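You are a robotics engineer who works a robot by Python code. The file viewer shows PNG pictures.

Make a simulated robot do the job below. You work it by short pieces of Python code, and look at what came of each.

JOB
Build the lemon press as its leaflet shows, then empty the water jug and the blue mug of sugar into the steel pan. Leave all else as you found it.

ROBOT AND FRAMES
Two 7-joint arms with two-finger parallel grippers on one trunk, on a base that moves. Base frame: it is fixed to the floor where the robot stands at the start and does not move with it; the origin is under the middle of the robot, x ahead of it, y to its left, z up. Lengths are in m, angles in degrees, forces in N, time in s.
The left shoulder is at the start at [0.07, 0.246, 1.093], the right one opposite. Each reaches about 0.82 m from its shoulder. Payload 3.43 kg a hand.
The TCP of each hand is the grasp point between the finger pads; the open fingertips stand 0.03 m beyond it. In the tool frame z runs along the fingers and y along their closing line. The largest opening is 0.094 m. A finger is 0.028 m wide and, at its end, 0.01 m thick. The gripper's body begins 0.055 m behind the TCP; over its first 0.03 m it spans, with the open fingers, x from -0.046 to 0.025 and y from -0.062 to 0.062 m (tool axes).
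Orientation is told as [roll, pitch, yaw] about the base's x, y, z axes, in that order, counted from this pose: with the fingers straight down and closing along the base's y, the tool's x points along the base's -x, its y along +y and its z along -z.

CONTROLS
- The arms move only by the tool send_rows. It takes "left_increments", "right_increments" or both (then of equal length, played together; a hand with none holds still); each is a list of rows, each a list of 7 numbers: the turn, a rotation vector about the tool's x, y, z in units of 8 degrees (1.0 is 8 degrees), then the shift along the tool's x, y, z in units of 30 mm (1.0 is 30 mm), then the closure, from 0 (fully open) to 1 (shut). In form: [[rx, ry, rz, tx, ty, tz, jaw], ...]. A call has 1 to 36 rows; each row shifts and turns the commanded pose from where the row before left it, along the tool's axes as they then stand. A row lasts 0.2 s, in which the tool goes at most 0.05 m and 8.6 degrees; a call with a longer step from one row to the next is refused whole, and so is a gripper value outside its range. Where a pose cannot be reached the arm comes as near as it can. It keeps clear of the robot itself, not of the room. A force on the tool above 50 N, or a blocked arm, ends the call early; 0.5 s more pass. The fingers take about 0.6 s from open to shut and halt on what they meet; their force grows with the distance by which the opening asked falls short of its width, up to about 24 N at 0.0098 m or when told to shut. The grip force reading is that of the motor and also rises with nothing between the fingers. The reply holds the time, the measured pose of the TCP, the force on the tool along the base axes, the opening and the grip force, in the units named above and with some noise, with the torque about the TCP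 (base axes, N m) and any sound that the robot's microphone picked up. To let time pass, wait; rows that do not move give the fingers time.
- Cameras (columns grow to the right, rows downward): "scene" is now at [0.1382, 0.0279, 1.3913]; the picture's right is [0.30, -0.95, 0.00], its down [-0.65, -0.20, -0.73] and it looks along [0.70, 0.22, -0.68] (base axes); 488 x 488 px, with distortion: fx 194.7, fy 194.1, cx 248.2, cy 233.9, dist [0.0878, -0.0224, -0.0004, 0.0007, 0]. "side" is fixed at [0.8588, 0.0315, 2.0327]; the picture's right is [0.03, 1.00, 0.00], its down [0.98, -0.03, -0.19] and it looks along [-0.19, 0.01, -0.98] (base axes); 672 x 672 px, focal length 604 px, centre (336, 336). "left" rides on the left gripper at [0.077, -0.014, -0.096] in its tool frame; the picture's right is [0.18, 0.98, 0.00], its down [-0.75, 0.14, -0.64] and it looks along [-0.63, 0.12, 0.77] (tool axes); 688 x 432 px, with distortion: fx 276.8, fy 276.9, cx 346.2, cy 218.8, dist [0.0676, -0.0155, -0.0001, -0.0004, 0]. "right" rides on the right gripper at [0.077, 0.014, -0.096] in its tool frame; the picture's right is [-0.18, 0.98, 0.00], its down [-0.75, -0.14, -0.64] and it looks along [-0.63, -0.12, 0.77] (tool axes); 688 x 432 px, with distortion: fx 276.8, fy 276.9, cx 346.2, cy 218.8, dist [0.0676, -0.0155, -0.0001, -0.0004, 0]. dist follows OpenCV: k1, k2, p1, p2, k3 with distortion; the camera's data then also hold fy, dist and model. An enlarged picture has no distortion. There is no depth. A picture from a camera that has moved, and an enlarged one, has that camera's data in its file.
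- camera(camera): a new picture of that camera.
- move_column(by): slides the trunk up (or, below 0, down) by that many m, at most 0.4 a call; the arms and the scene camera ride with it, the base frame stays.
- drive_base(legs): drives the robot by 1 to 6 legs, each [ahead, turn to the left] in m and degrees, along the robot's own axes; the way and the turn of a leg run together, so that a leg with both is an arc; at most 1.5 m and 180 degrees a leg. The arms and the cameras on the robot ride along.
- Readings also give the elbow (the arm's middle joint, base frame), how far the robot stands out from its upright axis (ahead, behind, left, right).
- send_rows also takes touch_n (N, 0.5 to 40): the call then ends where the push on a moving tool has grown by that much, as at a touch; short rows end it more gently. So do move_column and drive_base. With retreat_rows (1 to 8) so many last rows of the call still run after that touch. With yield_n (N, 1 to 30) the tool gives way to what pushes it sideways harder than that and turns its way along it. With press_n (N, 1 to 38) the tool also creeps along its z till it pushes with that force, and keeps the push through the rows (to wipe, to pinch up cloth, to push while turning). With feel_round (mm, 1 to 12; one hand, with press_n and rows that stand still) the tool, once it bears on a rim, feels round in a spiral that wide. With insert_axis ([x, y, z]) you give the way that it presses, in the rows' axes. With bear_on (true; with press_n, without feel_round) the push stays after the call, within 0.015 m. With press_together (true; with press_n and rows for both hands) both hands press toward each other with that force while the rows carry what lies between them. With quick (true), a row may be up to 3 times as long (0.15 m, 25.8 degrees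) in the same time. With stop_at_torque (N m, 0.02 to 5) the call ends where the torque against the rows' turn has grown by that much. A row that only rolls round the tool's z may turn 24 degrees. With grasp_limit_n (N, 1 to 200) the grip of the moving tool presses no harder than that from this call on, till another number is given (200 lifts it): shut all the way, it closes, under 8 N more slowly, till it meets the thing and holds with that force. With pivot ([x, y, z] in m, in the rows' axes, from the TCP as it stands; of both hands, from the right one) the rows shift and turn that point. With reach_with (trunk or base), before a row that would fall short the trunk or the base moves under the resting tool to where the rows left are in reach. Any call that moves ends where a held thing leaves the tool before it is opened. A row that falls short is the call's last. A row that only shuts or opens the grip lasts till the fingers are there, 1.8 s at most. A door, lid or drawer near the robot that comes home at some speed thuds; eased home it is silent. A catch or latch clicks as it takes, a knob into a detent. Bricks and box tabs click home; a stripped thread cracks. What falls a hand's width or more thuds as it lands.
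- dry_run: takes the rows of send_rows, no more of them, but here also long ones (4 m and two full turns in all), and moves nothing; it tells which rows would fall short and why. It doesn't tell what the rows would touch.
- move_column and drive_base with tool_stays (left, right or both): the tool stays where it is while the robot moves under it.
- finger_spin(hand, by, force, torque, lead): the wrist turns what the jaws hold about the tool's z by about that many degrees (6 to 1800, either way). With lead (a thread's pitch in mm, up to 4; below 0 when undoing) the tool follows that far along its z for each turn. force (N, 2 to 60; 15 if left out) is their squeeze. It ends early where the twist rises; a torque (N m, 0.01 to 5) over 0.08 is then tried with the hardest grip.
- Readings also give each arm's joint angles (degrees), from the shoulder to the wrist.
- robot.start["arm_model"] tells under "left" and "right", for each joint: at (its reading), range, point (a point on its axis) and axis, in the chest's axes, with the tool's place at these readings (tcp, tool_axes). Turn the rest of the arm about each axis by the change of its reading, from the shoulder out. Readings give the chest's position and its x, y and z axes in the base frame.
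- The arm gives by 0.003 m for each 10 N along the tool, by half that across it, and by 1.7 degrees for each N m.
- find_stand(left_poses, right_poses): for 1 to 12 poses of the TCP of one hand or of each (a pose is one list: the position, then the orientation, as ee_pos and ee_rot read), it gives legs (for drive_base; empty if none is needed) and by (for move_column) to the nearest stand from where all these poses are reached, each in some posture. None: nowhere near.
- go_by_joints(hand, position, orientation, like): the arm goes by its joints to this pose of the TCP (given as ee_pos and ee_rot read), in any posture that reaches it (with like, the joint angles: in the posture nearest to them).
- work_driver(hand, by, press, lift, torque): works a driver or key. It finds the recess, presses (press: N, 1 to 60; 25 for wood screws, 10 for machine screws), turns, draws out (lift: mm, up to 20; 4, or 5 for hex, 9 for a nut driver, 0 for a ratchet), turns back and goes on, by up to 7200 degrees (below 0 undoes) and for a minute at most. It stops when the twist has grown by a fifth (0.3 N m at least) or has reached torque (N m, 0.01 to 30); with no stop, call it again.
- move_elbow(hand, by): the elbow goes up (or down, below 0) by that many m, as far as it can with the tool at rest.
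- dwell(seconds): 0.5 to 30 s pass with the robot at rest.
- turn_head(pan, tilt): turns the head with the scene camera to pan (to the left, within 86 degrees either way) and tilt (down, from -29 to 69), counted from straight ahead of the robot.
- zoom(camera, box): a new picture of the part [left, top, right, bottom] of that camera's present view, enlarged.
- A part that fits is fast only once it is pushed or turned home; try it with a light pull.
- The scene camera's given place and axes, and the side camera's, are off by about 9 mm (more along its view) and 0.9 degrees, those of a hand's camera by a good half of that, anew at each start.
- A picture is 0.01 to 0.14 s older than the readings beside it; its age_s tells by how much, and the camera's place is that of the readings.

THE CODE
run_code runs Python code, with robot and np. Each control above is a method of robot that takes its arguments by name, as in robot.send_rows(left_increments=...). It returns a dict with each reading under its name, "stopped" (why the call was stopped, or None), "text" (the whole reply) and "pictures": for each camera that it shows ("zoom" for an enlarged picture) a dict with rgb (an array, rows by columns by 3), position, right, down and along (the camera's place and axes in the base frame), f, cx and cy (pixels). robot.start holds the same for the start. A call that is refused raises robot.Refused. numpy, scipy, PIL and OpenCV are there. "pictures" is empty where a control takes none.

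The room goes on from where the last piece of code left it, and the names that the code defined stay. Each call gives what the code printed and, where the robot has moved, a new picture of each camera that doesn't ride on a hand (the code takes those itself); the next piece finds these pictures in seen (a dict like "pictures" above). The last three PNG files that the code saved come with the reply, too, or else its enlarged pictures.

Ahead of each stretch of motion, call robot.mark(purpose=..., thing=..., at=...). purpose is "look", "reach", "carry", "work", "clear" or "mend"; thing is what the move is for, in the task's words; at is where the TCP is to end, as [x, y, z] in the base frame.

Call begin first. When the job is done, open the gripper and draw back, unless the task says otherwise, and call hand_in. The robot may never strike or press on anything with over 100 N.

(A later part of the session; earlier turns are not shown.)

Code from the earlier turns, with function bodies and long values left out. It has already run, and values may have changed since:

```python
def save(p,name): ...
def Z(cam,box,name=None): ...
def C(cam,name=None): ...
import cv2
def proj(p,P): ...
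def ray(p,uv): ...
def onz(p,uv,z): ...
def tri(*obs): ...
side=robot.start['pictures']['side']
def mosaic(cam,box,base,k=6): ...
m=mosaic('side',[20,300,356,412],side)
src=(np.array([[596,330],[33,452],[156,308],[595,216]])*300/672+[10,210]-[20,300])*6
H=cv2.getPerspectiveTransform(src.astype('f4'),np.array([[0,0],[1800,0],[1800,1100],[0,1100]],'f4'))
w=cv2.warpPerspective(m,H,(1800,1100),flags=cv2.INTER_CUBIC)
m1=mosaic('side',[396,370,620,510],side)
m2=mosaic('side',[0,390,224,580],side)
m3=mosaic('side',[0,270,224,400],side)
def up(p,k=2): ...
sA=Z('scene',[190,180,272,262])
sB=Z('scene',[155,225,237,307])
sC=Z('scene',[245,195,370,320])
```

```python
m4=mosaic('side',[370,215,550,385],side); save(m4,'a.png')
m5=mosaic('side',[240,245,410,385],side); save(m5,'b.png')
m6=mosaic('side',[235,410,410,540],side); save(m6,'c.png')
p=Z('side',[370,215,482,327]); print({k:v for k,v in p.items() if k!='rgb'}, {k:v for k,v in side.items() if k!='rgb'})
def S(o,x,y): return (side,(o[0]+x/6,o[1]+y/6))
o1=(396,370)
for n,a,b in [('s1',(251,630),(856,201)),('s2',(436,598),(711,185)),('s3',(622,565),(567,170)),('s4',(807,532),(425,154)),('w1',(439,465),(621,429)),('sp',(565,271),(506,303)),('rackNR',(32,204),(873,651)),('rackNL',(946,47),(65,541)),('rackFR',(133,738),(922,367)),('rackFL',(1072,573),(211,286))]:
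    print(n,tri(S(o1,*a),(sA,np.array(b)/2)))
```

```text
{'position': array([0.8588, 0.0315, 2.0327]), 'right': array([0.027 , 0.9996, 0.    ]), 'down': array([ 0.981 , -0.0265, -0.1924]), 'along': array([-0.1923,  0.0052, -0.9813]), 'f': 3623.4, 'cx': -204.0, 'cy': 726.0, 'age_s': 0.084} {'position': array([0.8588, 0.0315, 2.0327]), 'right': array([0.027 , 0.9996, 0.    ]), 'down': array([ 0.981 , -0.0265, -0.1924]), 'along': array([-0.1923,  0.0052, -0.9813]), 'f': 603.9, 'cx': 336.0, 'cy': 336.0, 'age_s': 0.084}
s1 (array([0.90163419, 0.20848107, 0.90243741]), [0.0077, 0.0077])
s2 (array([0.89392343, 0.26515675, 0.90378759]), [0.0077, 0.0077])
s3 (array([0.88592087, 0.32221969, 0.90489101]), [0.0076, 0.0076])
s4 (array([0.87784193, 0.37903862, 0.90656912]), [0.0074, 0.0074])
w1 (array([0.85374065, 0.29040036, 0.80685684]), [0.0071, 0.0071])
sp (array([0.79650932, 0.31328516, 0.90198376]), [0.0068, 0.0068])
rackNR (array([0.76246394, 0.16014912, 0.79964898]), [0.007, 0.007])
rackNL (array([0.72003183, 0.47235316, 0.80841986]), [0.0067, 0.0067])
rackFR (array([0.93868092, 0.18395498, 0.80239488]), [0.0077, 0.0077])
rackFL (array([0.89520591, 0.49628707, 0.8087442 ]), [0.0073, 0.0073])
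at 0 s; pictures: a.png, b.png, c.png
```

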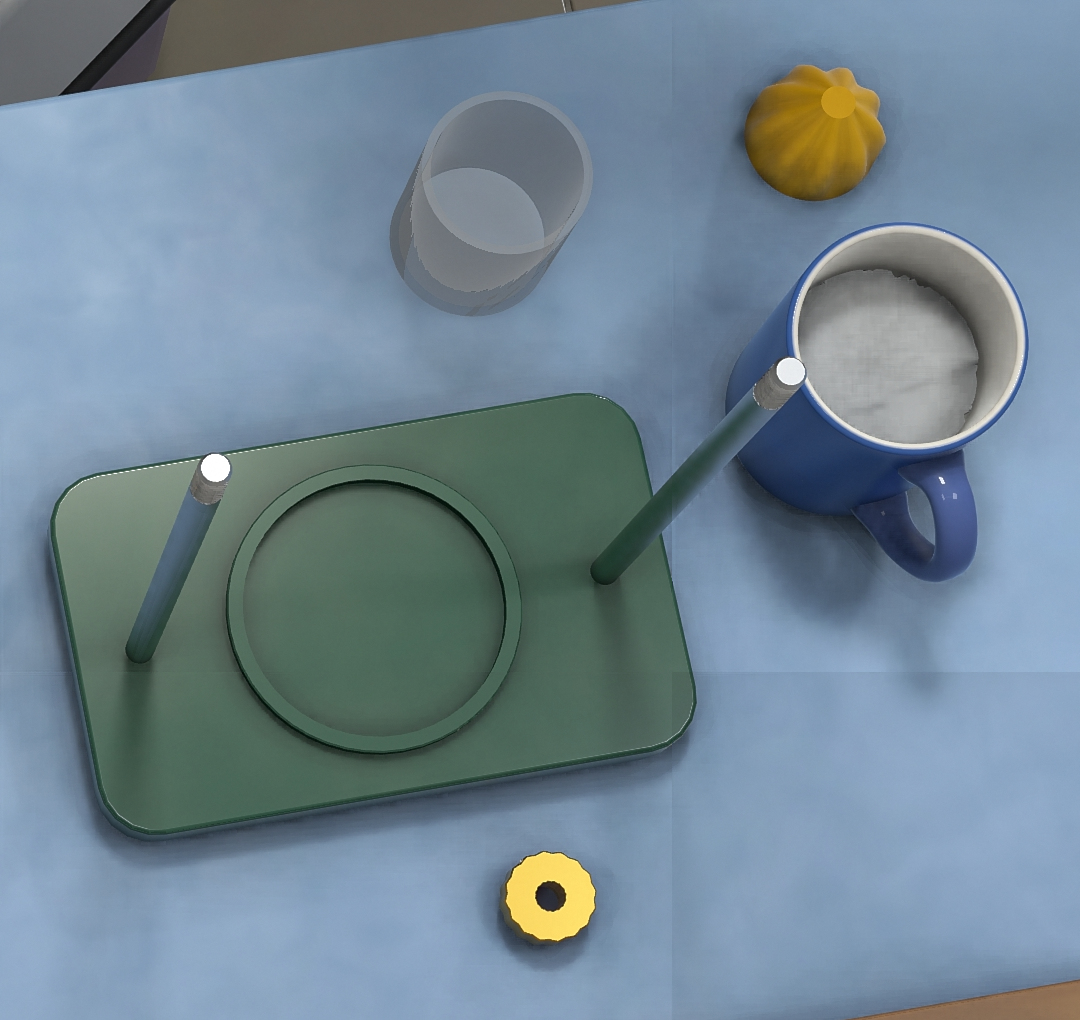

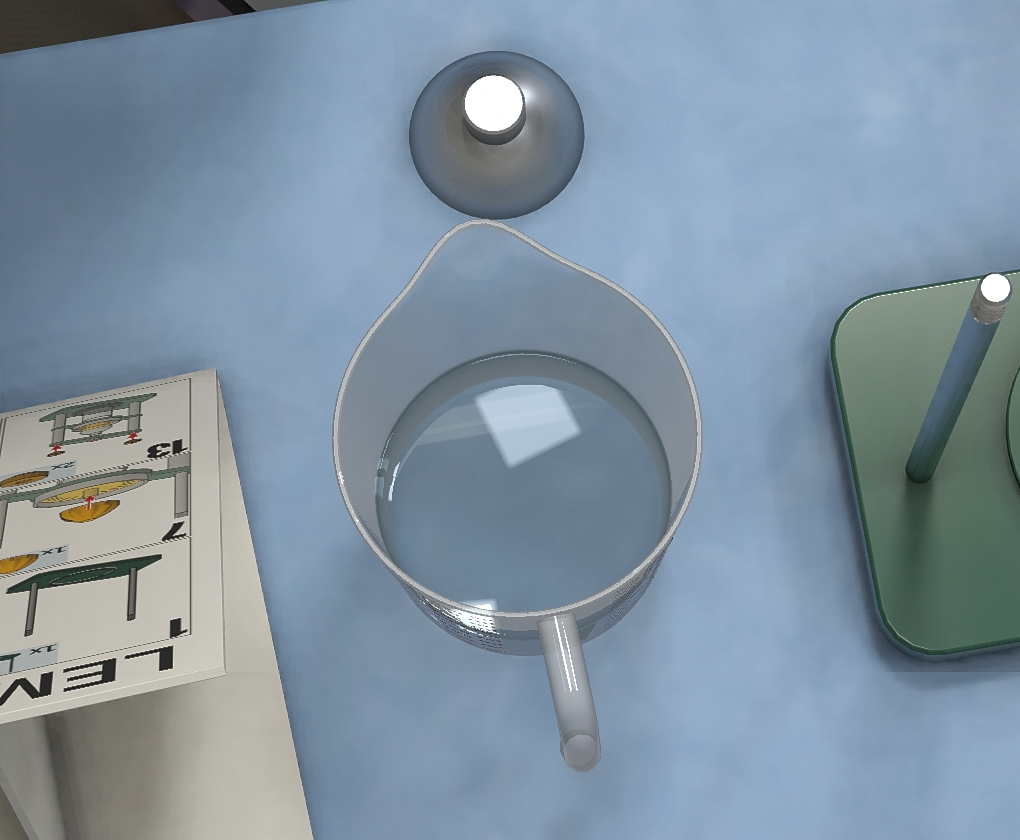

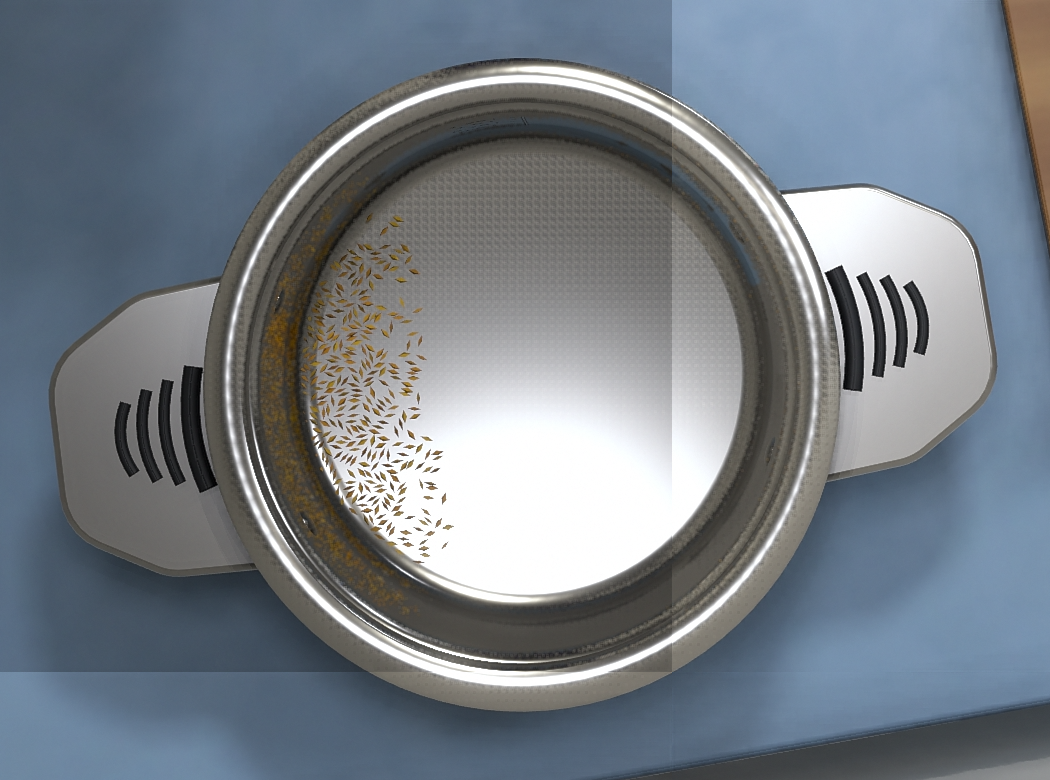

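```python
np.set_printoptions(precision=4,suppress=True)
o4=(370,215);o5=(240,245);o2=(0,390);o3=(0,270);o6=(235,410)
for n,a,b in [('rodRt',S(o4,215,467),(sA,np.array((802,343))/2)),('rodLt',S(o4,790,372),(sA,np.array((172,271))/2)),
 ('rodLb',S(o4,604,571),(sB,np.array((687,363))/2)),('rodRb',S(o4,139,650),(sC,np.array((89,522))/2)),
 ('nut1',S(o4,550,896),(sA,np.array((478,693))/2)),('reamer',S(o4,838,102),(sB,np.array((142,662))/2)),
 ('glass',S(o4,507,173),(sB,np.array((580,609))/2)),('mug',S(o4,909,338),(sB,np.array((303,272))/2)),
 ('cap',S(o5,494,103),(sC,np.array((337,830))/2)),('spout',S(o5,482,222),(sC,np.array((420,549))/2)),
 ('leafTL',S(o5,225,672),(sC,np.array((711,75))/2)),('pan',S(o6,521,385),(sC,np.array((503,130))/2))]:
    print(n,tri(a,b))
zt=0.79
for n,a,z in [('coaster',S(o2,286,200),zt+.012),('ring',S(o2,637,662),zt+.01),('hA',S(o2,627,410),zt+.01),('hB',S(o2,645,918),zt+.01),('capnut',S(o2,314,561),zt+.016),('wheel',S(o2,1127,698),zt+.012),('nut2',S(o2,1229,340),zt+.012),
  ('strainer',S(o3,277,570),zt+.025),('barA',S(o3,162,332),zt+.012),('barB',S(o3,629,254),zt+.012),('lemon',S(o3,873,174),zt+.01),('tableNR',S(o3,52,135),zt),('leafBR',S(o3,476,468),zt),('leafTR',S(o2,143,127),1.07)]:
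    print(n,onz(*a,z))
for uv in [(10,293),(300,245),(670,184),(30,594),(670,482)]: print('edge',onz(side,uv,zt))
for uv in [(80,0),(118,283)]: print('wall',onz(side,uv,0))
sD=Z('scene',[150,290,430,488]); save(up(sD),'a.png')
sE=Z('side',[225,90,425,290]); save(sE,'b.png')
sF=Z('scene',[0,200,260,460]); save(up(sF),'c.png')
```

```text
rodRt (array([0.5976, 0.1496, 1.0541]), [0.006, 0.006])
rodLt (array([0.5765, 0.3116, 1.0567]), [0.0059, 0.0059])
rodLb (array([0.5747, 0.313 , 0.8142]), [0.0056, 0.0056])
rodRb (array([0.5967, 0.1509, 0.8112]), [0.0061, 0.0061])
nut1 (array([0.6866, 0.2869, 0.8108]), [0.0061, 0.0061])
reamer (array([0.4137, 0.4029, 0.8321]), [0.005, 0.005])
glass (array([0.4476, 0.2783, 0.8651]), [0.0051, 0.0051])
mug (array([0.517 , 0.4011, 0.888 ]), [0.0059, 0.0059])
cap (array([0.4645, 0.0094, 0.8262]), [0.0043, 0.0043])
spout (array([0.535 , 0.0038, 0.9216]), [0.0065, 0.0065])
leafTL (array([ 0.6977, -0.0675,  1.0485]), [0.0068, 0.0068])
pan (array([ 0.8941, -0.0049,  0.8714]), [0.0089, 0.0089])
coaster [ 0.7816 -0.5489  0.802 ]
ring [ 0.9356 -0.4246  0.8   ]
hA [ 0.8541 -0.4317  0.8   ]
hB [ 1.0162 -0.4183  0.8   ]
capnut [ 0.9001 -0.5302  0.806 ]
wheel [ 0.9512 -0.2627  0.802 ]
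nut2 [ 0.8365 -0.2309  0.802 ]
strainer [ 0.6644 -0.5534  0.815 ]
barA [ 0.5776 -0.6051  0.802 ]
barB [ 0.5541 -0.4442  0.802 ]
lemon [ 0.527  -0.3607  0.8   ]
tableNR [ 0.5022 -0.6553  0.79  ]
leafBR [ 0.6263 -0.4985  0.79  ]
leafTR [ 0.7782 -0.4615  1.07  ]
edge [ 0.5034 -0.6524  0.79  ]
edge [ 0.4129 -0.0343  0.79  ]
edge [0.2936 0.7838 0.79  ]
edge [ 1.1078 -0.5675  0.79  ]
edge [0.9311 0.6985 0.79  ]
wall [-0.884  -0.9074  0.    ]
wall [ 0.2515 -0.7132  0.    ]
at 0 s; pictures: a.png, b.png, c.png
```

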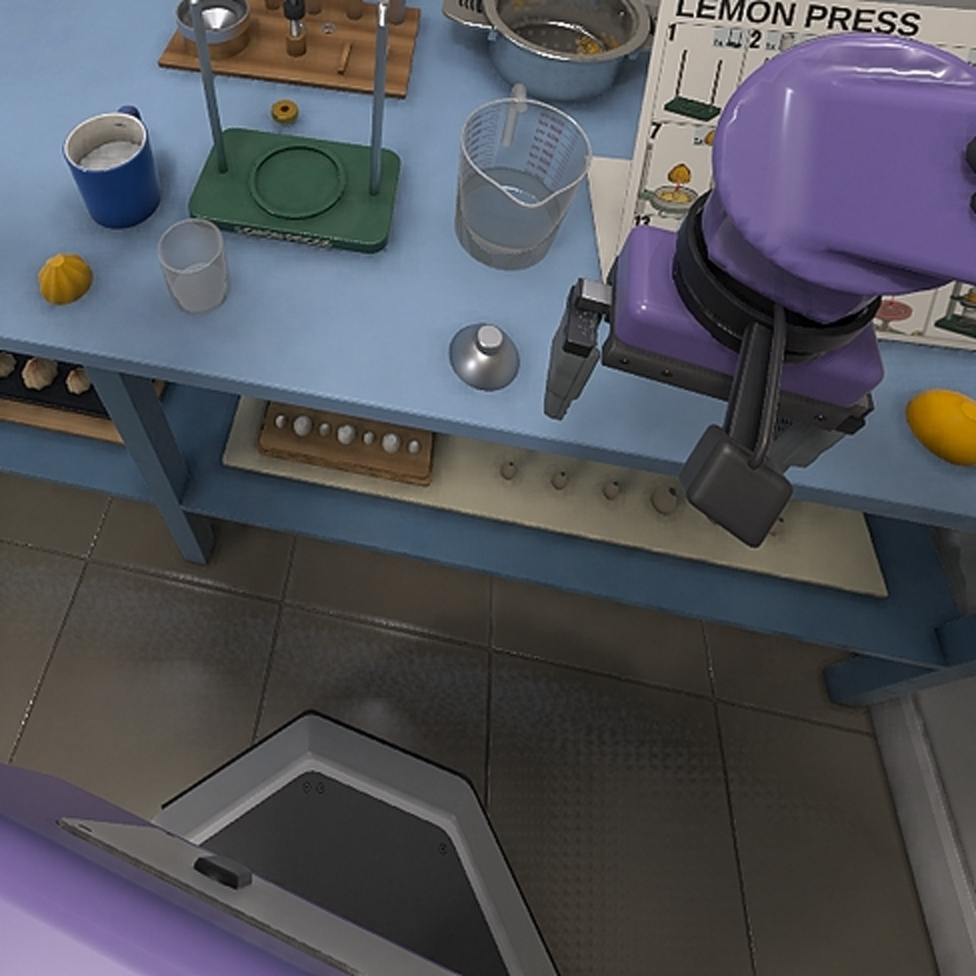

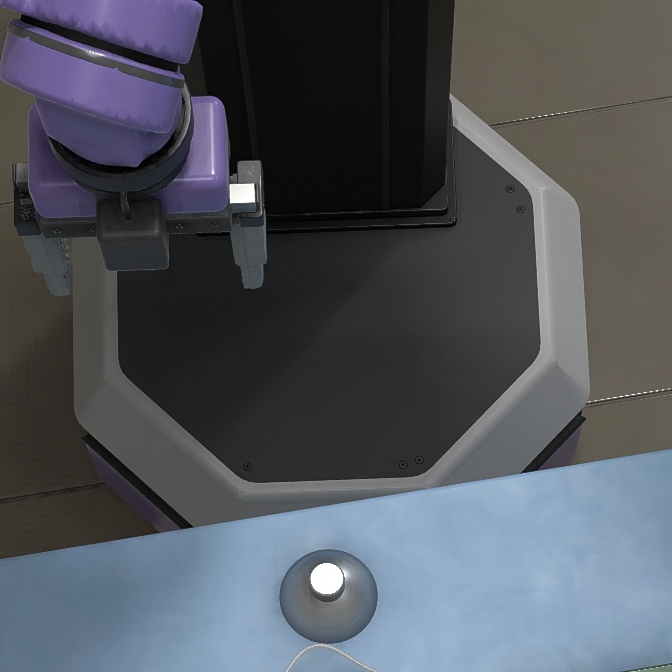

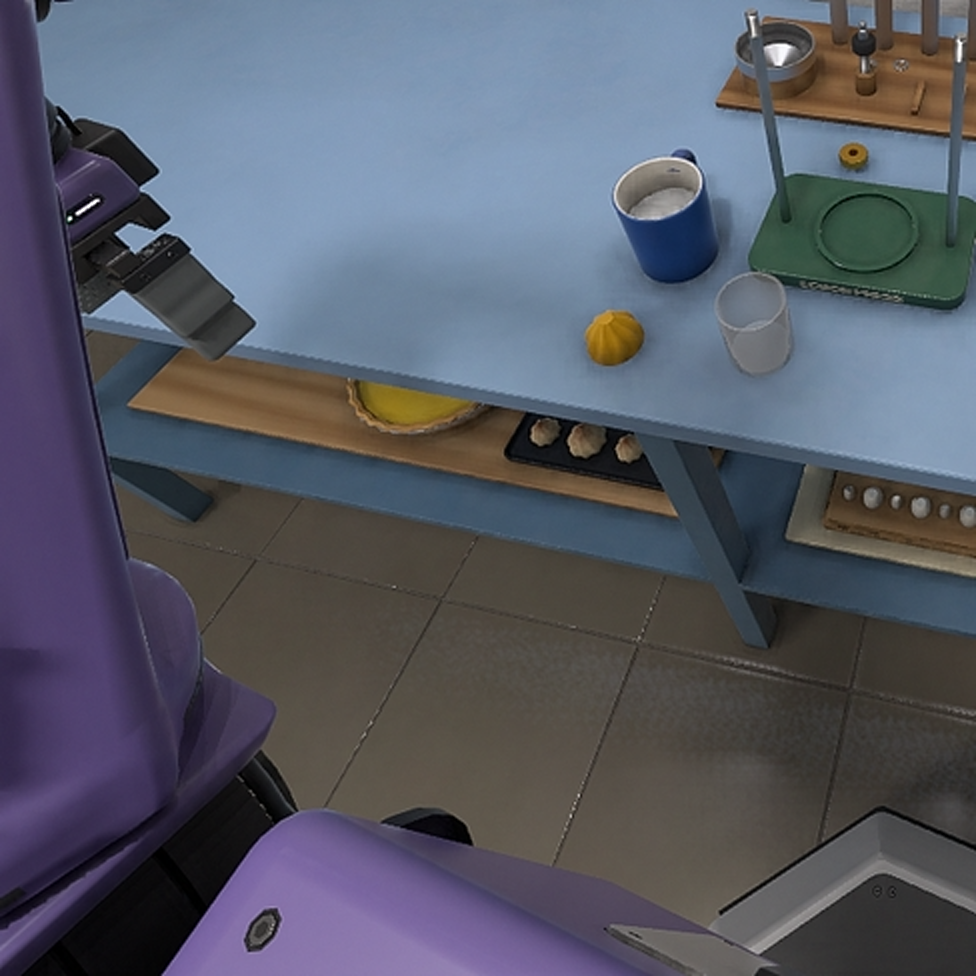

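```python
h=lambda p,x,y:(p,(x/2,y/2))
print(tri((sE,(403,464)),h(sD,320,788)),tri((sE,(247,466)),h(sD,442,848)))
for uv in [(310,709),(470,779),(162,804)]: print('base',onz(*h(sD,*uv),0.23))
for uv in [(589,400),(579,205),(75,415),(583,420),(84,438)]: print('base',onz(sE,uv,0.25))
for uv in [(188,561),(209,564),(834,704),(826,668)]: print('leg',onz(*h(sD,*uv),0.))
for z in [.15,.2,.25,.3]:
    print(z,[onz(*h(sD,*uv),z) for uv in [(181,507),(860,654)]])
print('chest', [onz(side,uv,1.0) for uv in [(395,75),(240,80)]])
pr=C('right'); pl=C('left')
print(tri((pr,(514,42)),h(sD,223,464)), tri((pr,(209,148)),h(sD,887,596)))
print(tri((pl,(268,60)),h(sD,181,507)))
```

```text
(array([0.1799, 0.0765, 0.282 ]), [0.0007, 0.0007]) (array([ 0.1759, -0.0647,  0.2765]), [0.0005, 0.0005])
base [0.2445 0.1129 0.23  ]
base [ 0.242  -0.0879  0.23  ]
base [0.1147 0.2478 0.23  ]
base [0.1091 0.2535 0.25  ]
base [-0.0884  0.2534  0.25  ]
base [ 0.111  -0.2262  0.25  ]
base [0.1287 0.247  0.25  ]
base [ 0.1339 -0.2178  0.25  ]
leg [0.3821 0.3897 0.    ]
leg [0.3887 0.3541 0.    ]
leg [ 0.5056 -0.6146  0.    ]
leg [ 0.5485 -0.6103  0.    ]
0.15 [array([0.4186, 0.3949, 0.15  ]), array([ 0.5352, -0.5891,  0.15  ])]
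0.2 [array([0.4073, 0.3801, 0.2   ]), array([ 0.5192, -0.5642,  0.2   ])]
0.25 [array([0.396 , 0.3653, 0.25  ]), array([ 0.5032, -0.5394,  0.25  ])]
0.3 [array([0.3847, 0.3505, 0.3   ]), array([ 0.4872, -0.5145,  0.3   ])]
chest [array([0.1532, 0.1629, 1.    ]), array([ 0.1558, -0.132 ,  1.    ])]
(array([0.4708, 0.3318, 0.2573]), [0.005, 0.005]) (array([ 0.5909, -0.5876,  0.2534]), [0.0091, 0.0091])
(array([0.3919, 0.3674, 0.2412]), [0.0059, 0.0059])
at 0 s; pictures: none, as the robot has not moved
```

```python
R_=[robot.camera(camera='right') for i in range(6)]
for r in R_: print(r['right_ee_pos'],r['right_ee_rot'],r['robot x, y, heading'],r['pictures']['right']['position'],r['pictures']['right']['along'],r['right_joint angles'],r['chest position'])
print(R_[0].keys())
print(robot.dry_run(right_increments=[[0,0,0,-10,0,0,0],[0,0,0,-10,0,0,0]]))
print(robot.find_stand(right_poses=[[0.78,-0.549,0.83,0,0,8],[0.586,0.231,0.85,0,0,8],[0.9,-0.53,0.83,0,0,8]]))
import time; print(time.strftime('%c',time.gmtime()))
```

```text
Traceback (most recent call last):
  File "code10", line 3, in <module>
    for r in R_: print(r['right_ee_pos'],r['right_ee_rot'],r['robot x, y, heading'],r['pictures']['right']['position'],r['pictures']['right']['along'],r['right_joint angles'],r['chest position'])
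                       ~^^^^^^^^^^^^^^^^
KeyError: 'right_ee_pos'
at 0 s; pictures: none, as the robot has not moved
```

```python
print(R_[0].keys(), R_[0]['text'])
for r in R_: print(r['pictures']['right']['position'],r['pictures']['right']['along'],r['pictures']['right']['right'])
print(robot.dry_run(right_increments=[[0,0,0,-10,0,0,0],[0,0,0,-10,0,0,0]]))
print(robot.find_stand(right_poses=[[0.78,-0.549,0.83,0,0,8],[0.586,0.231,0.85,0,0,8],[0.9,-0.53,0.83,0,0,8]]))
import time
print([m for m in dir(robot) if not m.startswith('_')])
```

```text
dict_keys(['stopped', 'text', 'taken', 'pictures']) taken
[ 0.2709 -0.0702  1.1187] [ 0.6316 -0.1162 -0.7665] [0.1829 0.9831 0.0017]
[ 0.2709 -0.0702  1.1187] [ 0.6316 -0.1162 -0.7665] [0.1829 0.9831 0.0017]
[ 0.2709 -0.0702  1.1187] [ 0.6316 -0.1162 -0.7665] [0.1829 0.9831 0.0017]
[ 0.2709 -0.0702  1.1187] [ 0.6316 -0.1162 -0.7665] [0.1829 0.9831 0.0017]
[ 0.2709 -0.0702  1.1187] [ 0.6316 -0.1162 -0.7665] [0.1829 0.9831 0.0017]
[ 0.2709 -0.0702  1.1187] [ 0.6316 -0.1162 -0.7665] [0.1829 0.9831 0.0017]
{'stopped': None, 'text': 'right hand would fall short: row 2 (row 2: the arm is stretched; short by 0.285 m and 0.0 degrees; no clear posture reaches the last pose from here; it does with the base 0.45 m ahead and 0.0 to the left; with reach_with the robot looks for a place from which the rows are in reach)', 'right hand would fall short': 'row 2 (row 2: the arm is stretched; short by 0.285 m and 0.0 degrees; no clear posture reaches the last pose from here; it does with the base 0.45 m ahead and 0.0 to the left; with reach_with the robot looks for a place from which the rows are in reach)', 'pictures': {}}
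{'stopped': None, 'text': 'legs: [[0.375, 0.0], [0.0, 15.0]]\nby: 0.0', 'legs': [[0.375, 0.0], [0.0, 15.0]], 'by': 0.0, 'pictures': {}}
['Refused', 'start']
at 0 s; pictures: scene, side
```

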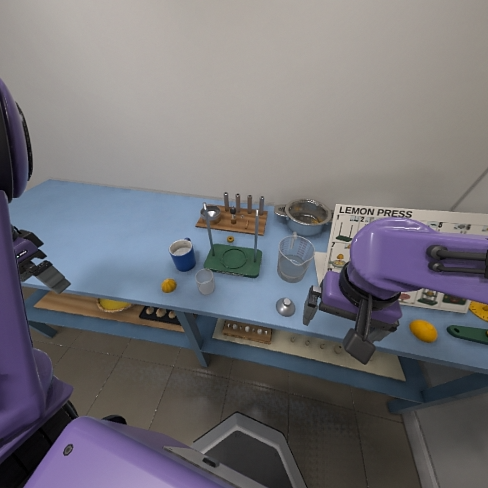

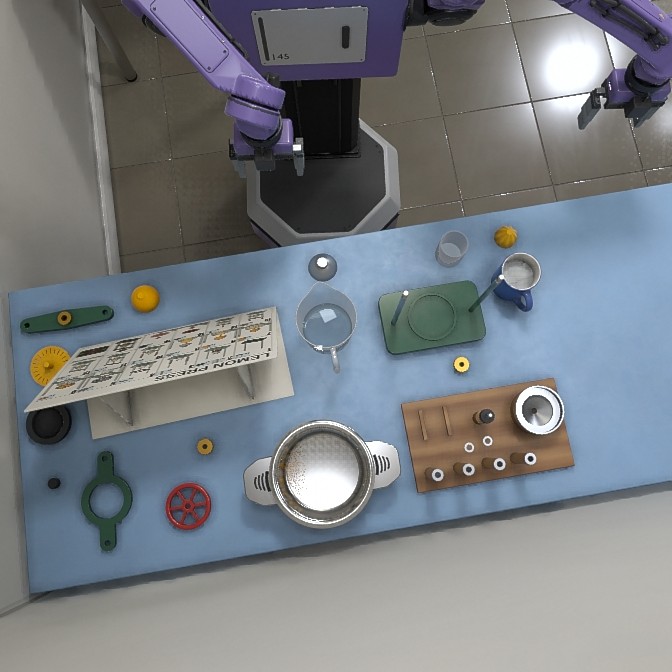

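```python
from scipy.spatial.transform import Rotation as Rot
from scipy.optimize import least_squares
AM=robot.start['arm_model']
R0=np.diag([-1.,1,-1])
def rpy2R(rpy): return Rot.from_euler('xyz',rpy,degrees=True).as_matrix()@R0
def R2rpy(R): return Rot.from_matrix(R@R0).as_euler('xyz',degrees=True)
def rv(a): 
    a=np.asarray(a,float); t=np.linalg.norm(a)
    if t<1e-12: return np.eye(3)
    k=a/t; K=np.array([[0,-k[2],k[1]],[k[2],0,-k[0]],[-k[1],k[0],0]])
    return np.eye(3)+np.sin(t)*K+(1-np.cos(t))*K@K
def Rz(d): return rv([0,0,np.radians(d)])
def fk(hand,q,cp=np.zeros(3),cR=np.eye(3)):
    m=AM[hand]; R=cR.copy(); t=np.array(cp,float); pts=[];axs=[]
    for i in range(7):
        a=np.array(m['axis'][i]);a=a/np.linalg.norm(a);p=np.array(m['point'][i])
        pts.append(R@p+t);axs.append(R@a)
        Ri=rv(a*np.radians(q[i]-m['at'][i]))
        t=t+R@(p-Ri@p); R=R@Ri
    return R@np.array(m['tcp'])+t, R@np.array(m['tool_axes']).T, np.array(pts),np.array(axs)
st=robot.start
P,R,pts,axs=fk('right',st['right_joint angles'],st['chest position'])
print(P,R2rpy(R),pts)
def circ(c,r,n=(0,0,1),N=60):
    n=np.array(n,float);n/=np.linalg.norm(n);a=np.cross(n,[1,0,0] if abs(n[0])<.9 else [0,1,0]);a/=np.linalg.norm(a);b=np.cross(n,a)
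    t=np.linspace(0,2*np.pi,N+1);return np.array(c)+r*(np.outer(np.cos(t),a)+np.outer(np.sin(t),b))
def draw(p,curves,k=1,col=(255,0,0)):
    im=up(p,k).copy() if k!=1 else p['rgb'].copy()
    for c in curves:
        uv=proj(p,c)*k-0.5
        if len(uv)==1: cv2.drawMarker(im,tuple(int(round(x)) for x in uv[0]),col,cv2.MARKER_CROSS,12,1)
        else: cv2.polylines(im,[np.round(uv*16).astype(np.int32)],False,col,1,cv2.LINE_AA,4)
    return im
def box(P,R,lo,hi):
    c=lambda i,j,k:P+R@np.array([(lo,hi)[i][0],(lo,hi)[j][1],(lo,hi)[k][2]])
    return [np.array([c(0,0,0),c(1,0,0),c(1,1,0),c(0,1,0),c(0,0,0),c(0,0,1),c(1,0,1),c(1,1,1),c(0,1,1),c(0,0,1)]),np.array([c(1,0,0),c(1,0,1)]),np.array([c(1,1,0),c(1,1,1)]),np.array([c(0,1,0),c(0,1,1)])]
for nm,p in [('a.png',Z('side',[110,0,330,220])),('b.png',Z('scene',[290,185,488,383]))]:
    cs=[pts[[1,3,5,6]],np.array([pts[6],P]),circ(pts[5],.05,pts[5]-p['position']),circ(pts[3],.055,pts[3]-p['position']),circ(pts[4],.04,pts[4]-p['position']),circ(pts[6],.045,R[:,2])]
    cs+=box(P,R,(-.046,-.062,-.085),(.025,.062,-.055))+box(P,R,(-.014,.047,0),(.014,.057,.03))+box(P,R,(-.014,-.057,0),(.014,-.047,.03))+[np.array([P+R@np.array([.077,.014,-.096])])]
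    save(draw(p,cs,2 if nm=='b.png' else 1),nm)
```

```text
[ 0.3487 -0.0818  1.0222] [ 0.0173 -0.0802  0.0565] [[ 0.0699 -0.1761  1.0925]
 [ 0.0699 -0.2453  1.0924]
 [ 0.0851 -0.2664  1.1753]
 [ 0.1443 -0.2975  1.3689]
 [ 0.2217 -0.2256  1.3346]
 [ 0.3485 -0.0819  1.2122]
 [ 0.3485 -0.0819  1.1572]]
at 0 s; pictures: a.png, b.png
```

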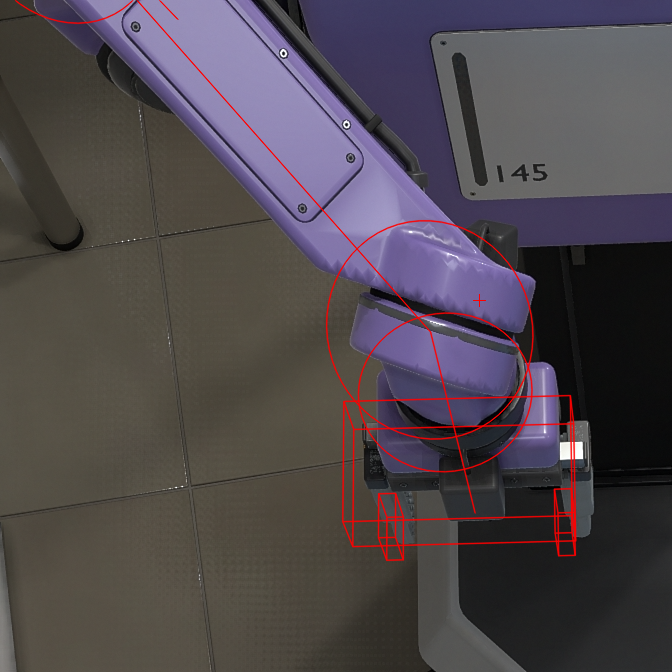

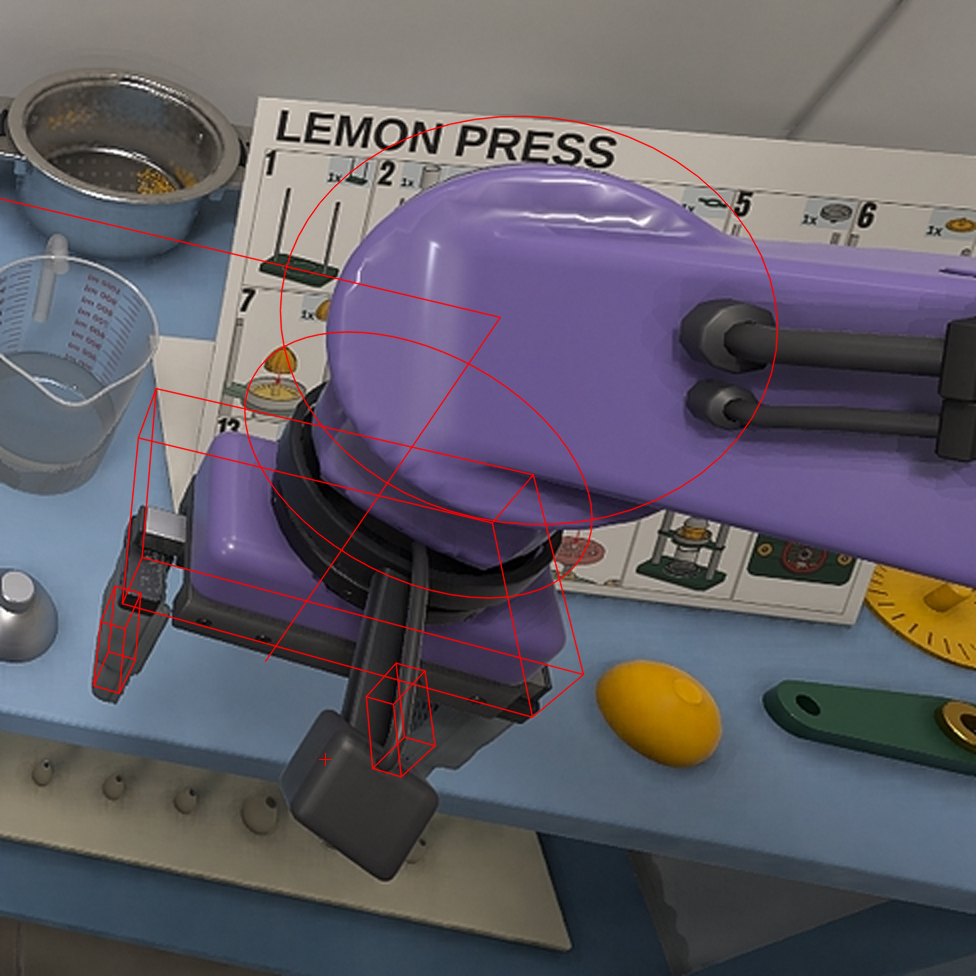

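```python
rA=Z('right',[400,100,688,330]); save(rA,'a.png'); print(rA['rgb'].shape)
rB=Z('right',[0,150,260,330]); save(rB,'b.png')
g1=Z('side',[215,120,315,190]); g2=Z('side',[570,50,670,150]); sG=Z('scene',[400,290,488,378])
save(np.hstack([g1['rgb'],g2['rgb']]),'c.png')
```

```text
(433, 688, 3)
at 0 s; pictures: a.png, b.png, c.png
```

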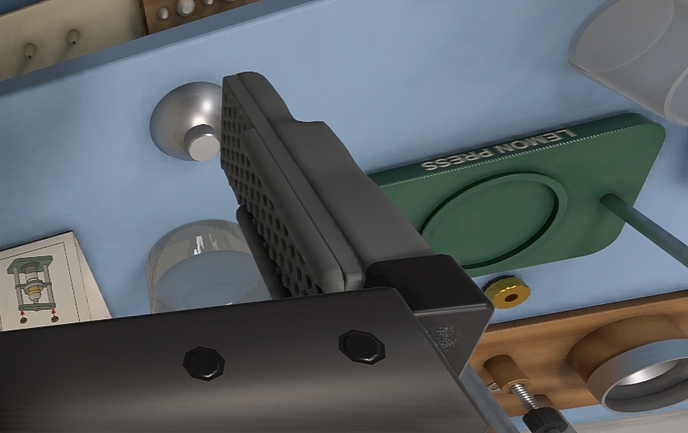

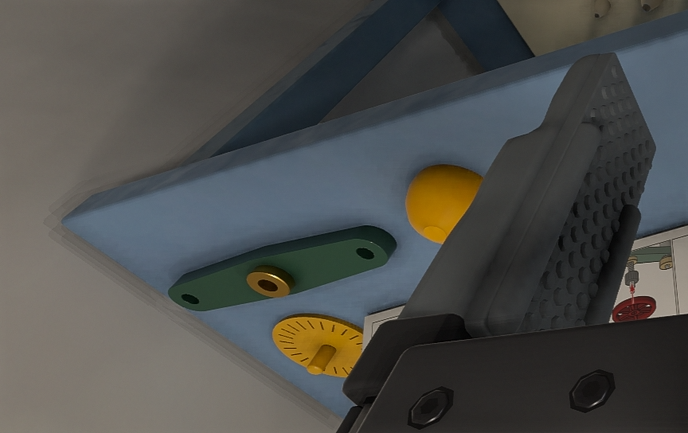

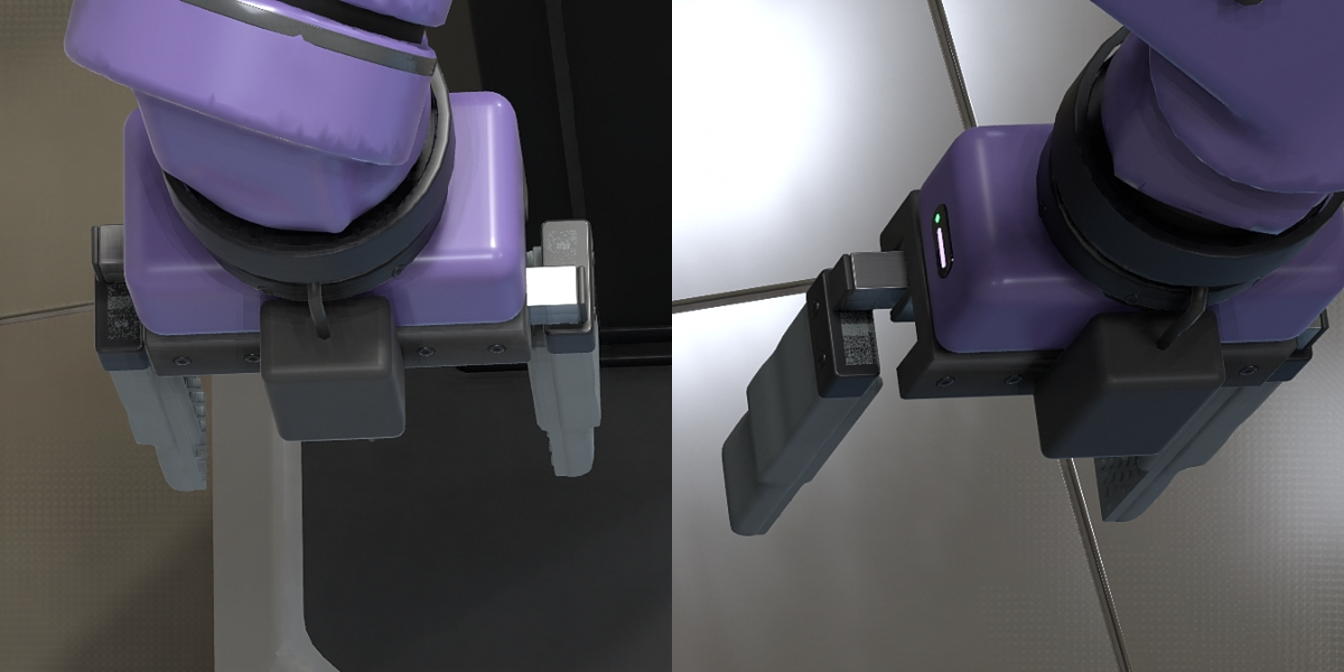

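```python
from scipy.sparse import lil_matrix
OBS=[]   # (cam,posekey,pic,uv,point,sigma_rad)
CON=[]   # (names, func(pts)->residual array)
TOOLOBS=[] # (cam,posekey,pic,uv,worldpoint,sigma_m)
def light(p): return {k:v for k,v in p.items() if k!='rgb'}
def pkey(cam,p): return (cam,)+tuple(np.round(np.r_[p['position'],p['along'],p['right']],4))
def camR(p):
    M=np.array([p['right'],p['down'],p['along']]).T; U,_,V=np.linalg.svd(M); return U@V
def nxy(p,uv):
    o,d=ray(p,uv); d=np.linalg.solve(np.array([p['right'],p['down'],p['along']]).T,d); return d/np.linalg.norm(d)
def ob(cam,p,uv,name,s=None):
    if s is None: s={'side':0.0004,'scene':0.001,'left':0.001,'right':0.001}[cam]
    OBS.append((cam,pkey(cam,p),np.array(p['position']),camR(p),nxy(p,uv),name,s))
CAL={c:np.zeros(6) for c in ['side','scene','left','right']}; PT={}; NU={}
def cal(cam,p):
    q=dict(p); R=camR(p); d=CAL[cam]; n=NU.get(pkey(cam,p),np.zeros(6))
    Rn=rv(n[:3])@R@rv(d[:3]); q['position']=np.array(p['position'])+R@d[3:]+n[3:]
    q['right'],q['down'],q['along']=Rn.T; return q
def BA(verbose=True):
    cams=list(CAL); names=sorted({o[5] for o in OBS}|{n for c in CON for n in c[0]}); keys=sorted({o[1] for o in OBS if o[0]!='side'})
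    for n in names:
        if n not in PT:
            os_=[o for o in OBS if o[5]==n]
            if len({o[1] for o in os_})>1:
                A=np.zeros((3,3));b=np.zeros(3)
                for o in os_:
                    d=o[3]@o[4];M=np.eye(3)-np.outer(d,d);A+=M;b+=M@o[2]
                PT[n]=np.linalg.solve(A,b)
            elif os_:
                o=os_[0];d=o[3]@o[4];PT[n]=o[2]+d*(0.8-o[2][2])/d[2]
            else: PT[n]=np.array([.6,0,.8])
    ic={c:6*i for i,c in enumerate(cams)}; ip={n:24+3*i for i,n in enumerate(names)}; ik={k:24+3*len(names)+6*i for i,k in enumerate(keys)}
    x0=np.concatenate([CAL[c] for c in cams]+[PT[n] for n in names]+[NU.get(k,np.zeros(6)) for k in keys])
    sg={'side':[.009]*3+[.005,.005,.008],'scene':[.009]*3+[.005,.005,.008],'left':[.005]*3+[.003,.003,.004],'right':[.005]*3+[.003,.003,.004]}
    sg=np.concatenate([sg[c] for c in cams]); sn=np.concatenate([([.0012]*3+[.0005]*3 if k[0]!='scene' else [.002]*3+[.001]*3) for k in keys])
    allk={o[1]:o for o in OBS}
    def f(x):
        pose={}
        for k,o in allk.items():
            d=x[ic[o[0]]:ic[o[0]]+6]; n=x[ik[k]:ik[k]+6] if k in ik else np.zeros(6)
            pose[k]=(rv(n[:3])@o[3]@rv(d[:3]),o[2]+o[3]@d[3:]+n[3:])
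        r=[]
        for o in OBS:
            R,t=pose[o[1]]; v=(x[ip[o[5]]:ip[o[5]]+3]-t)@R; r.append((v/np.sqrt(v@v)-o[4])/o[6])
        for ns,g in CON: r.append(np.atleast_1d(g(*[x[ip[n]:ip[n]+3] for n in ns])))
        r.append(x[:24]/sg); r.append(x[24+3*len(names):]/sn)
        return np.concatenate(r)
    s=least_squares(f,x0,loss='soft_l1',f_scale=2.5,x_scale=0.001,max_nfev=25); x=s.x
    for c in cams: CAL[c]=x[ic[c]:ic[c]+6].copy()
    for n in names: PT[n]=x[ip[n]:ip[n]+3].copy()
    for k in keys: NU[k]=x[ik[k]:ik[k]+6].copy()
    r=f(x)[:3*len(OBS)].reshape(-1,3); e=np.linalg.norm(r,axis=1)
    if verbose:
        print('cost',round(s.cost,1),'n',len(OBS),'bad',[(o[0],o[5],round(float(v),1)) for o,v in zip(OBS,e) if v>3])
        for c in cams: print(c,np.degrees(CAL[c][:3]).round(2),(CAL[c][3:]*1000).round(1))
def samez(ns,s=.0003): CON.append((ns,lambda *p:(np.array([q[2] for q in p])-np.mean([q[2] for q in p]))/s))
def vert(a,b,s=.0003): CON.append(([a,b],lambda p,q:(p-q)[:2]/s))
def known(n,X,s): CON.append(([n],lambda p,X=np.array(X),s=np.array(s):(p-X)/s))
H2=lambda p,x,y:(p,(x/2,y/2))
for n,a,b in [('s1',(251,630),(856,201)),('s2',(436,598),(711,185)),('s3',(622,565),(567,170)),('s4',(807,532),(425,154)),('w1',(439,465),(621,429)),('sp',(565,271),(506,303)),('rackNR',(32,204),(873,651)),('rackNL',(946,47),(65,541)),('rackFR',(133,738),(922,367)),('rackFL',(1072,573),(211,286))]:
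    ob('side',*S(o1,*a),n); ob('scene',*H2(sA,*b),n)
for n,a,b in [('rodRt',S(o4,215,467),H2(sA,802,343)),('rodLt',S(o4,790,372),H2(sA,172,271)),
 ('rodLb',S(o4,604,571),H2(sB,687,363)),('rodRb',S(o4,139,650),H2(sC,89,522)),
 ('nut1',S(o4,550,896),H2(sA,478,693)),('reamer',S(o4,838,102),H2(sB,142,662)),
 ('cap',S(o5,494,103),H2(sC,337,830)),('spout',S(o5,482,222),H2(sC,420,549)),('leafTL',S(o5,225,672),H2(sC,711,75))]:
    ob('side',*a,n); ob('scene',*b,n)
ob('right',rA,(204,148),'cap');ob('right',rA,(511,297),'nut1');ob('right',rA,(607,200),'rodLb',.002)
for n,a,b in [('barA',(162,332),(190,299)),('barB',(629,254),(365,253)),('boss',(386,288),(268,285)),('strainer',(277,570),(315,369)),('tableNR',(52,135),(61,221)),('lemon',(845,152),(435,235))]:
    ob('side',*S(o3,*a),n); ob('right',rB,b,n,.0015)
sH=Z('scene',[290,185,488,383])
ob('scene',*H2(sH,807,706),'barB');ob('scene',*H2(sH,687,690),'lemon');ob('scene',*H2(sH,854,624),'leafBR');ob('side',*S(o3,476,468),'leafBR')
ob('side',*S(o2,143,127),'leafTR'); samez(['leafTL','leafTR'])
samez(['s1','s2','s3','s4']);samez(['rackNR','rackNL','rackFR','rackFL'],.0007);samez(['rodRt','rodLt']);samez(['rodRb','rodLb']);samez(['barA','barB']);vert('rodRt','rodRb');vert('rodLt','rodLb')
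Pr,Rr=np.array(st['right_ee_pos']),rpy2R(st['right_ee_rot']);Pl,Rl=np.array(st['left_ee_pos']),rpy2R(st['left_ee_rot'])
for n,p,uv,X in [('f1',g1,(187,490),Pr+Rr@[-.0135,-.052,.029]),('f2',g1,(572,476),Pr+Rr@[-.0135,.052,.029]),('f3',g2,(77,535),Pl+Rl@[-.0135,-.052,.029]),('f4',g2,(449,521),Pl+Rl@[-.0135,.052,.029])]:
    ob('side',p,uv,n); known(n,X,.001); PT[n]=X
ob('right',rA,(243,75),'f5');known('f5',Pr+Rr@[.0135,.052,.029],.001);ob('right',rB,(596,56),'f6');known('f6',Pr+Rr@[.0135,-.052,.029],.001)
PT['f5']=Pr+Rr@[.0135,.052,.029];PT['f6']=Pr+Rr@[.0135,-.052,.029]
ob('scene',*H2(sH,106,700),'f5',.003)
BA()
for n in PT: print(n,PT[n])
```

```text
cost 652.9 n 65 bad [('scene', 'leafTL', 131.8)]
side [-0.33 -0.23  0.54] [-7.5  1.1  9.8]
scene [ 0.01  0.23 -0.57] [-1.2  0.3 11.1]
left [-0.  0. -0.] [-0. -0.  0.]
right [ 0.17 -0.   -0.04] [-0.2  2.  -7. ]
f1 [ 0.3623 -0.1345  0.9943]
f2 [ 0.3623 -0.0299  0.9945]
f3 [0.2772 0.5041 0.9693]
f4 [0.2773 0.6087 0.9697]
f5 [ 0.335  -0.0292  0.9947]
f6 [ 0.3349 -0.134   0.994 ]
barA [ 0.5785 -0.6165  0.7958]
barB [ 0.5566 -0.455   0.7957]
boss [ 0.5676 -0.5356  0.804 ]
cap [0.4726 0.0026 0.8207]
leafBR [ 0.6293 -0.5077  0.7901]
leafTL [ 0.6884 -0.0824  0.9465]
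leafTR [ 0.7709 -0.5207  0.9749]
lemon [ 0.5292 -0.373   0.8192]
nut1 [0.6938 0.2791 0.8031]
rackFL [0.9029 0.4886 0.7971]
rackFR [0.9448 0.1758 0.797 ]
rackNL [0.7276 0.4648 0.7971]
rackNR [0.7691 0.1523 0.7964]
reamer [0.4218 0.3955 0.8222]
rodLb [0.5823 0.3053 0.8062]
rodLt [0.5823 0.3054 1.0479]
rodRb [0.6038 0.1439 0.8061]
rodRt [0.6037 0.144  1.0479]
s1 [0.9073 0.201  0.8969]
s2 [0.8998 0.2576 0.8969]
s3 [0.8921 0.3147 0.8969]
s4 [0.8843 0.3717 0.897 ]
sp [0.8028 0.3057 0.894 ]
spout [ 0.5423 -0.0014  0.9173]
strainer [ 0.6651 -0.5668  0.8067]
tableNR [ 0.5017 -0.6685  0.7792]
w1 [0.8605 0.2821 0.7997]
at 0 s; pictures: 060_zoom.png
```

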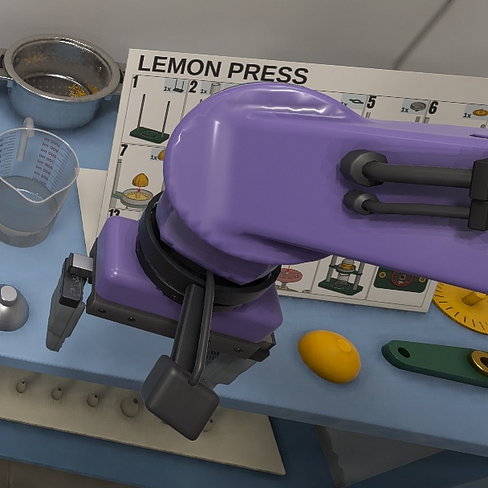

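```python
PT['leafTL']=np.array([.703,-.073,1.043]);PT['leafTR']=onz(cal('side',side),S(o2,143,127)[1],1.043)
BA()
sc=cal('side',side)
ZT=0.787
e=[onz(sc,uv,ZT) for uv in [(10,293),(670,184),(30,594),(670,482)]]
TH=np.degrees(np.arctan2(-(e[1]-e[0])[0],(e[1]-e[0])[1])); print('TH',TH, np.degrees(np.arctan2(-(PT['rodLt']-PT['rodRt'])[0],(PT['rodLt']-PT['rodRt'])[1])))
RT=Rz(TH)
T=lambda P:RT.T@np.asarray(P,float)
Wd=lambda *p:RT@np.array(p,float).ravel()
print([T(x) for x in e])
for n in PT: 
    if n[0]!='f': print(n,PT[n],T(PT[n]))
for n,a,z in [('coaster',S(o2,286,200),ZT+.012),('ring',S(o2,637,662),ZT+.01),('hA',S(o2,627,410),ZT+.01),('hB',S(o2,645,918),ZT+.01),('capnut',S(o2,314,561),ZT+.016),('wheel',S(o2,1127,698),ZT+.012),('nut2',S(o2,1229,340),ZT+.012),('foot',S(o2,556,296),ZT),('strut',S(o2,795,213),ZT),('footL',(0,(294,396)),ZT),('leafBL',S(o5,216,370),ZT),('pan',S(o6,521,385),.865),('mug',S(o4,909,338),.88),('glass',S(o4,507,173),.857),('funnel',S(o1,864,240),.85)]:
    X=onz(sc,a[1],z);print(n,X,T(X))
print('wall',[T(onz(sc,uv,0)) for uv in [(80,0),(95,0),(118,283),(104,283)]])
p=Z('side',[0,0,300,300]);save(p,'a.png')
```

```text
cost 17.6 n 65 bad []
side [-0.38 -0.27  0.62] [-7.4  1.4  7.4]
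scene [-0.28  0.27 -0.59] [-0.3 -2.5 10.2]
left [ 0.  0. -0.] [0. 0. 0.]
right [ 0.31 -0.18 -0.07] [-0.2  2.3 -6.4]
TH 7.598414050387864 7.497375504635702
[array([ 0.4128, -0.7249,  0.787 ]), array([0.4128, 0.7169, 0.787 ]), array([ 1.0226, -0.7282,  0.787 ]), array([1.0258, 0.5463, 0.787 ])]
barA [ 0.5785 -0.6197  0.7944] [ 0.4915 -0.6908  0.7944]
barB [ 0.5568 -0.4577  0.7944] [ 0.4914 -0.5273  0.7944]
boss [ 0.5677 -0.5386  0.8024] [ 0.4915 -0.6089  0.8024]
cap [0.473  0.0017 0.8189] [ 0.469  -0.0609  0.8189]
leafBR [ 0.6296 -0.5106  0.7888] [ 0.5566 -0.5894  0.7888]
leafTL [ 0.7045 -0.073   1.0453] [ 0.6887 -0.1655  1.0453]
leafTR [ 0.7777 -0.4853  1.0453] [ 0.7067 -0.5839  1.0453]
lemon [ 0.5294 -0.3753  0.8179] [ 0.4751 -0.442   0.8179]
nut1 [0.6952 0.279  0.7998] [0.726  0.1846 0.7998]
rackFL [0.9055 0.4896 0.7927] [0.9623 0.3656 0.7927]
rackFR [0.9473 0.1752 0.7927] [0.9621 0.0484 0.7927]
rackNL [0.7293 0.4659 0.7929] [0.7845 0.3653 0.7929]
rackNR [0.7707 0.1518 0.7923] [0.784  0.0485 0.7923]
reamer [0.4224 0.3963 0.8193] [0.471  0.337  0.8193]
rodLb [0.5834 0.3054 0.8034] [0.6187 0.2256 0.8034]
rodLt [0.5834 0.3054 1.0472] [0.6187 0.2256 1.0472]
rodRb [0.6048 0.1434 0.8033] [0.6185 0.0621 0.8033]
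rodRt [0.6047 0.1435 1.0472] [0.6184 0.0623 1.0472]
s1 [0.9095 0.2006 0.8935] [0.928  0.0786 0.8935]
s2 [0.902  0.2576 0.8935] [0.9282 0.136  0.8935]
s3 [0.8943 0.3149 0.8935] [0.9281 0.1939 0.8935]
s4 [0.8866 0.3722 0.8935] [0.928  0.2517 0.8935]
sp [0.8047 0.3058 0.891 ] [0.838  0.1967 0.891 ]
spout [ 0.5431 -0.0024  0.9163] [ 0.538  -0.0742  0.9163]
strainer [ 0.6654 -0.5701  0.8049] [ 0.5842 -0.6531  0.8049]
tableNR [ 0.5013 -0.6718  0.7779] [ 0.4081 -0.7322  0.7779]
w1 [0.8626 0.2822 0.7955] [0.8924 0.1656 0.7955]
coaster [ 0.7836 -0.5636  0.799 ] [ 0.7022 -0.6623  0.799 ]
ring [ 0.9387 -0.441   0.797 ] [ 0.8721 -0.5612  0.797 ]
hA [ 0.8572 -0.4471  0.797 ] [ 0.7905 -0.5565  0.797 ]
hB [ 1.0194 -0.4356  0.797 ] [ 0.9529 -0.5666  0.797 ]
capnut [ 0.9022 -0.5463  0.803 ] [ 0.8221 -0.6608  0.803 ]
wheel [ 0.9558 -0.2791  0.799 ] [ 0.9105 -0.403   0.799 ]
nut2 [ 0.8416 -0.2461  0.799 ] [ 0.8017 -0.3552  0.799 ]
foot [ 0.8185 -0.4763  0.787 ] [ 0.7483 -0.5803  0.787 ]
strut [ 0.7937 -0.3962  0.787 ] [ 0.7343 -0.4976  0.787 ]
footL [ 0.746  -0.0662  0.787 ] [ 0.7307 -0.1643  0.787 ]
leafBL [ 0.5565 -0.0997  0.787 ] [ 0.5384 -0.1724  0.787 ]
pan [ 0.9013 -0.0119  0.865 ] [ 0.8919 -0.1309  0.865 ]
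mug [0.5263 0.3935 0.88  ] [0.5737 0.3204 0.88  ]
glass [0.4568 0.271  0.857 ] [0.4886 0.2083 0.857 ]
funnel [0.7964 0.4127 0.85  ] [0.844  0.3038 0.85  ]
wall [array([-0.982 , -0.7836,  0.    ]), array([-0.972 , -0.7269,  0.    ]), array([ 0.1605, -0.7544,  0.    ]), array([ 0.1522, -0.8026,  0.    ])]
at 0 s; pictures: a.png
```

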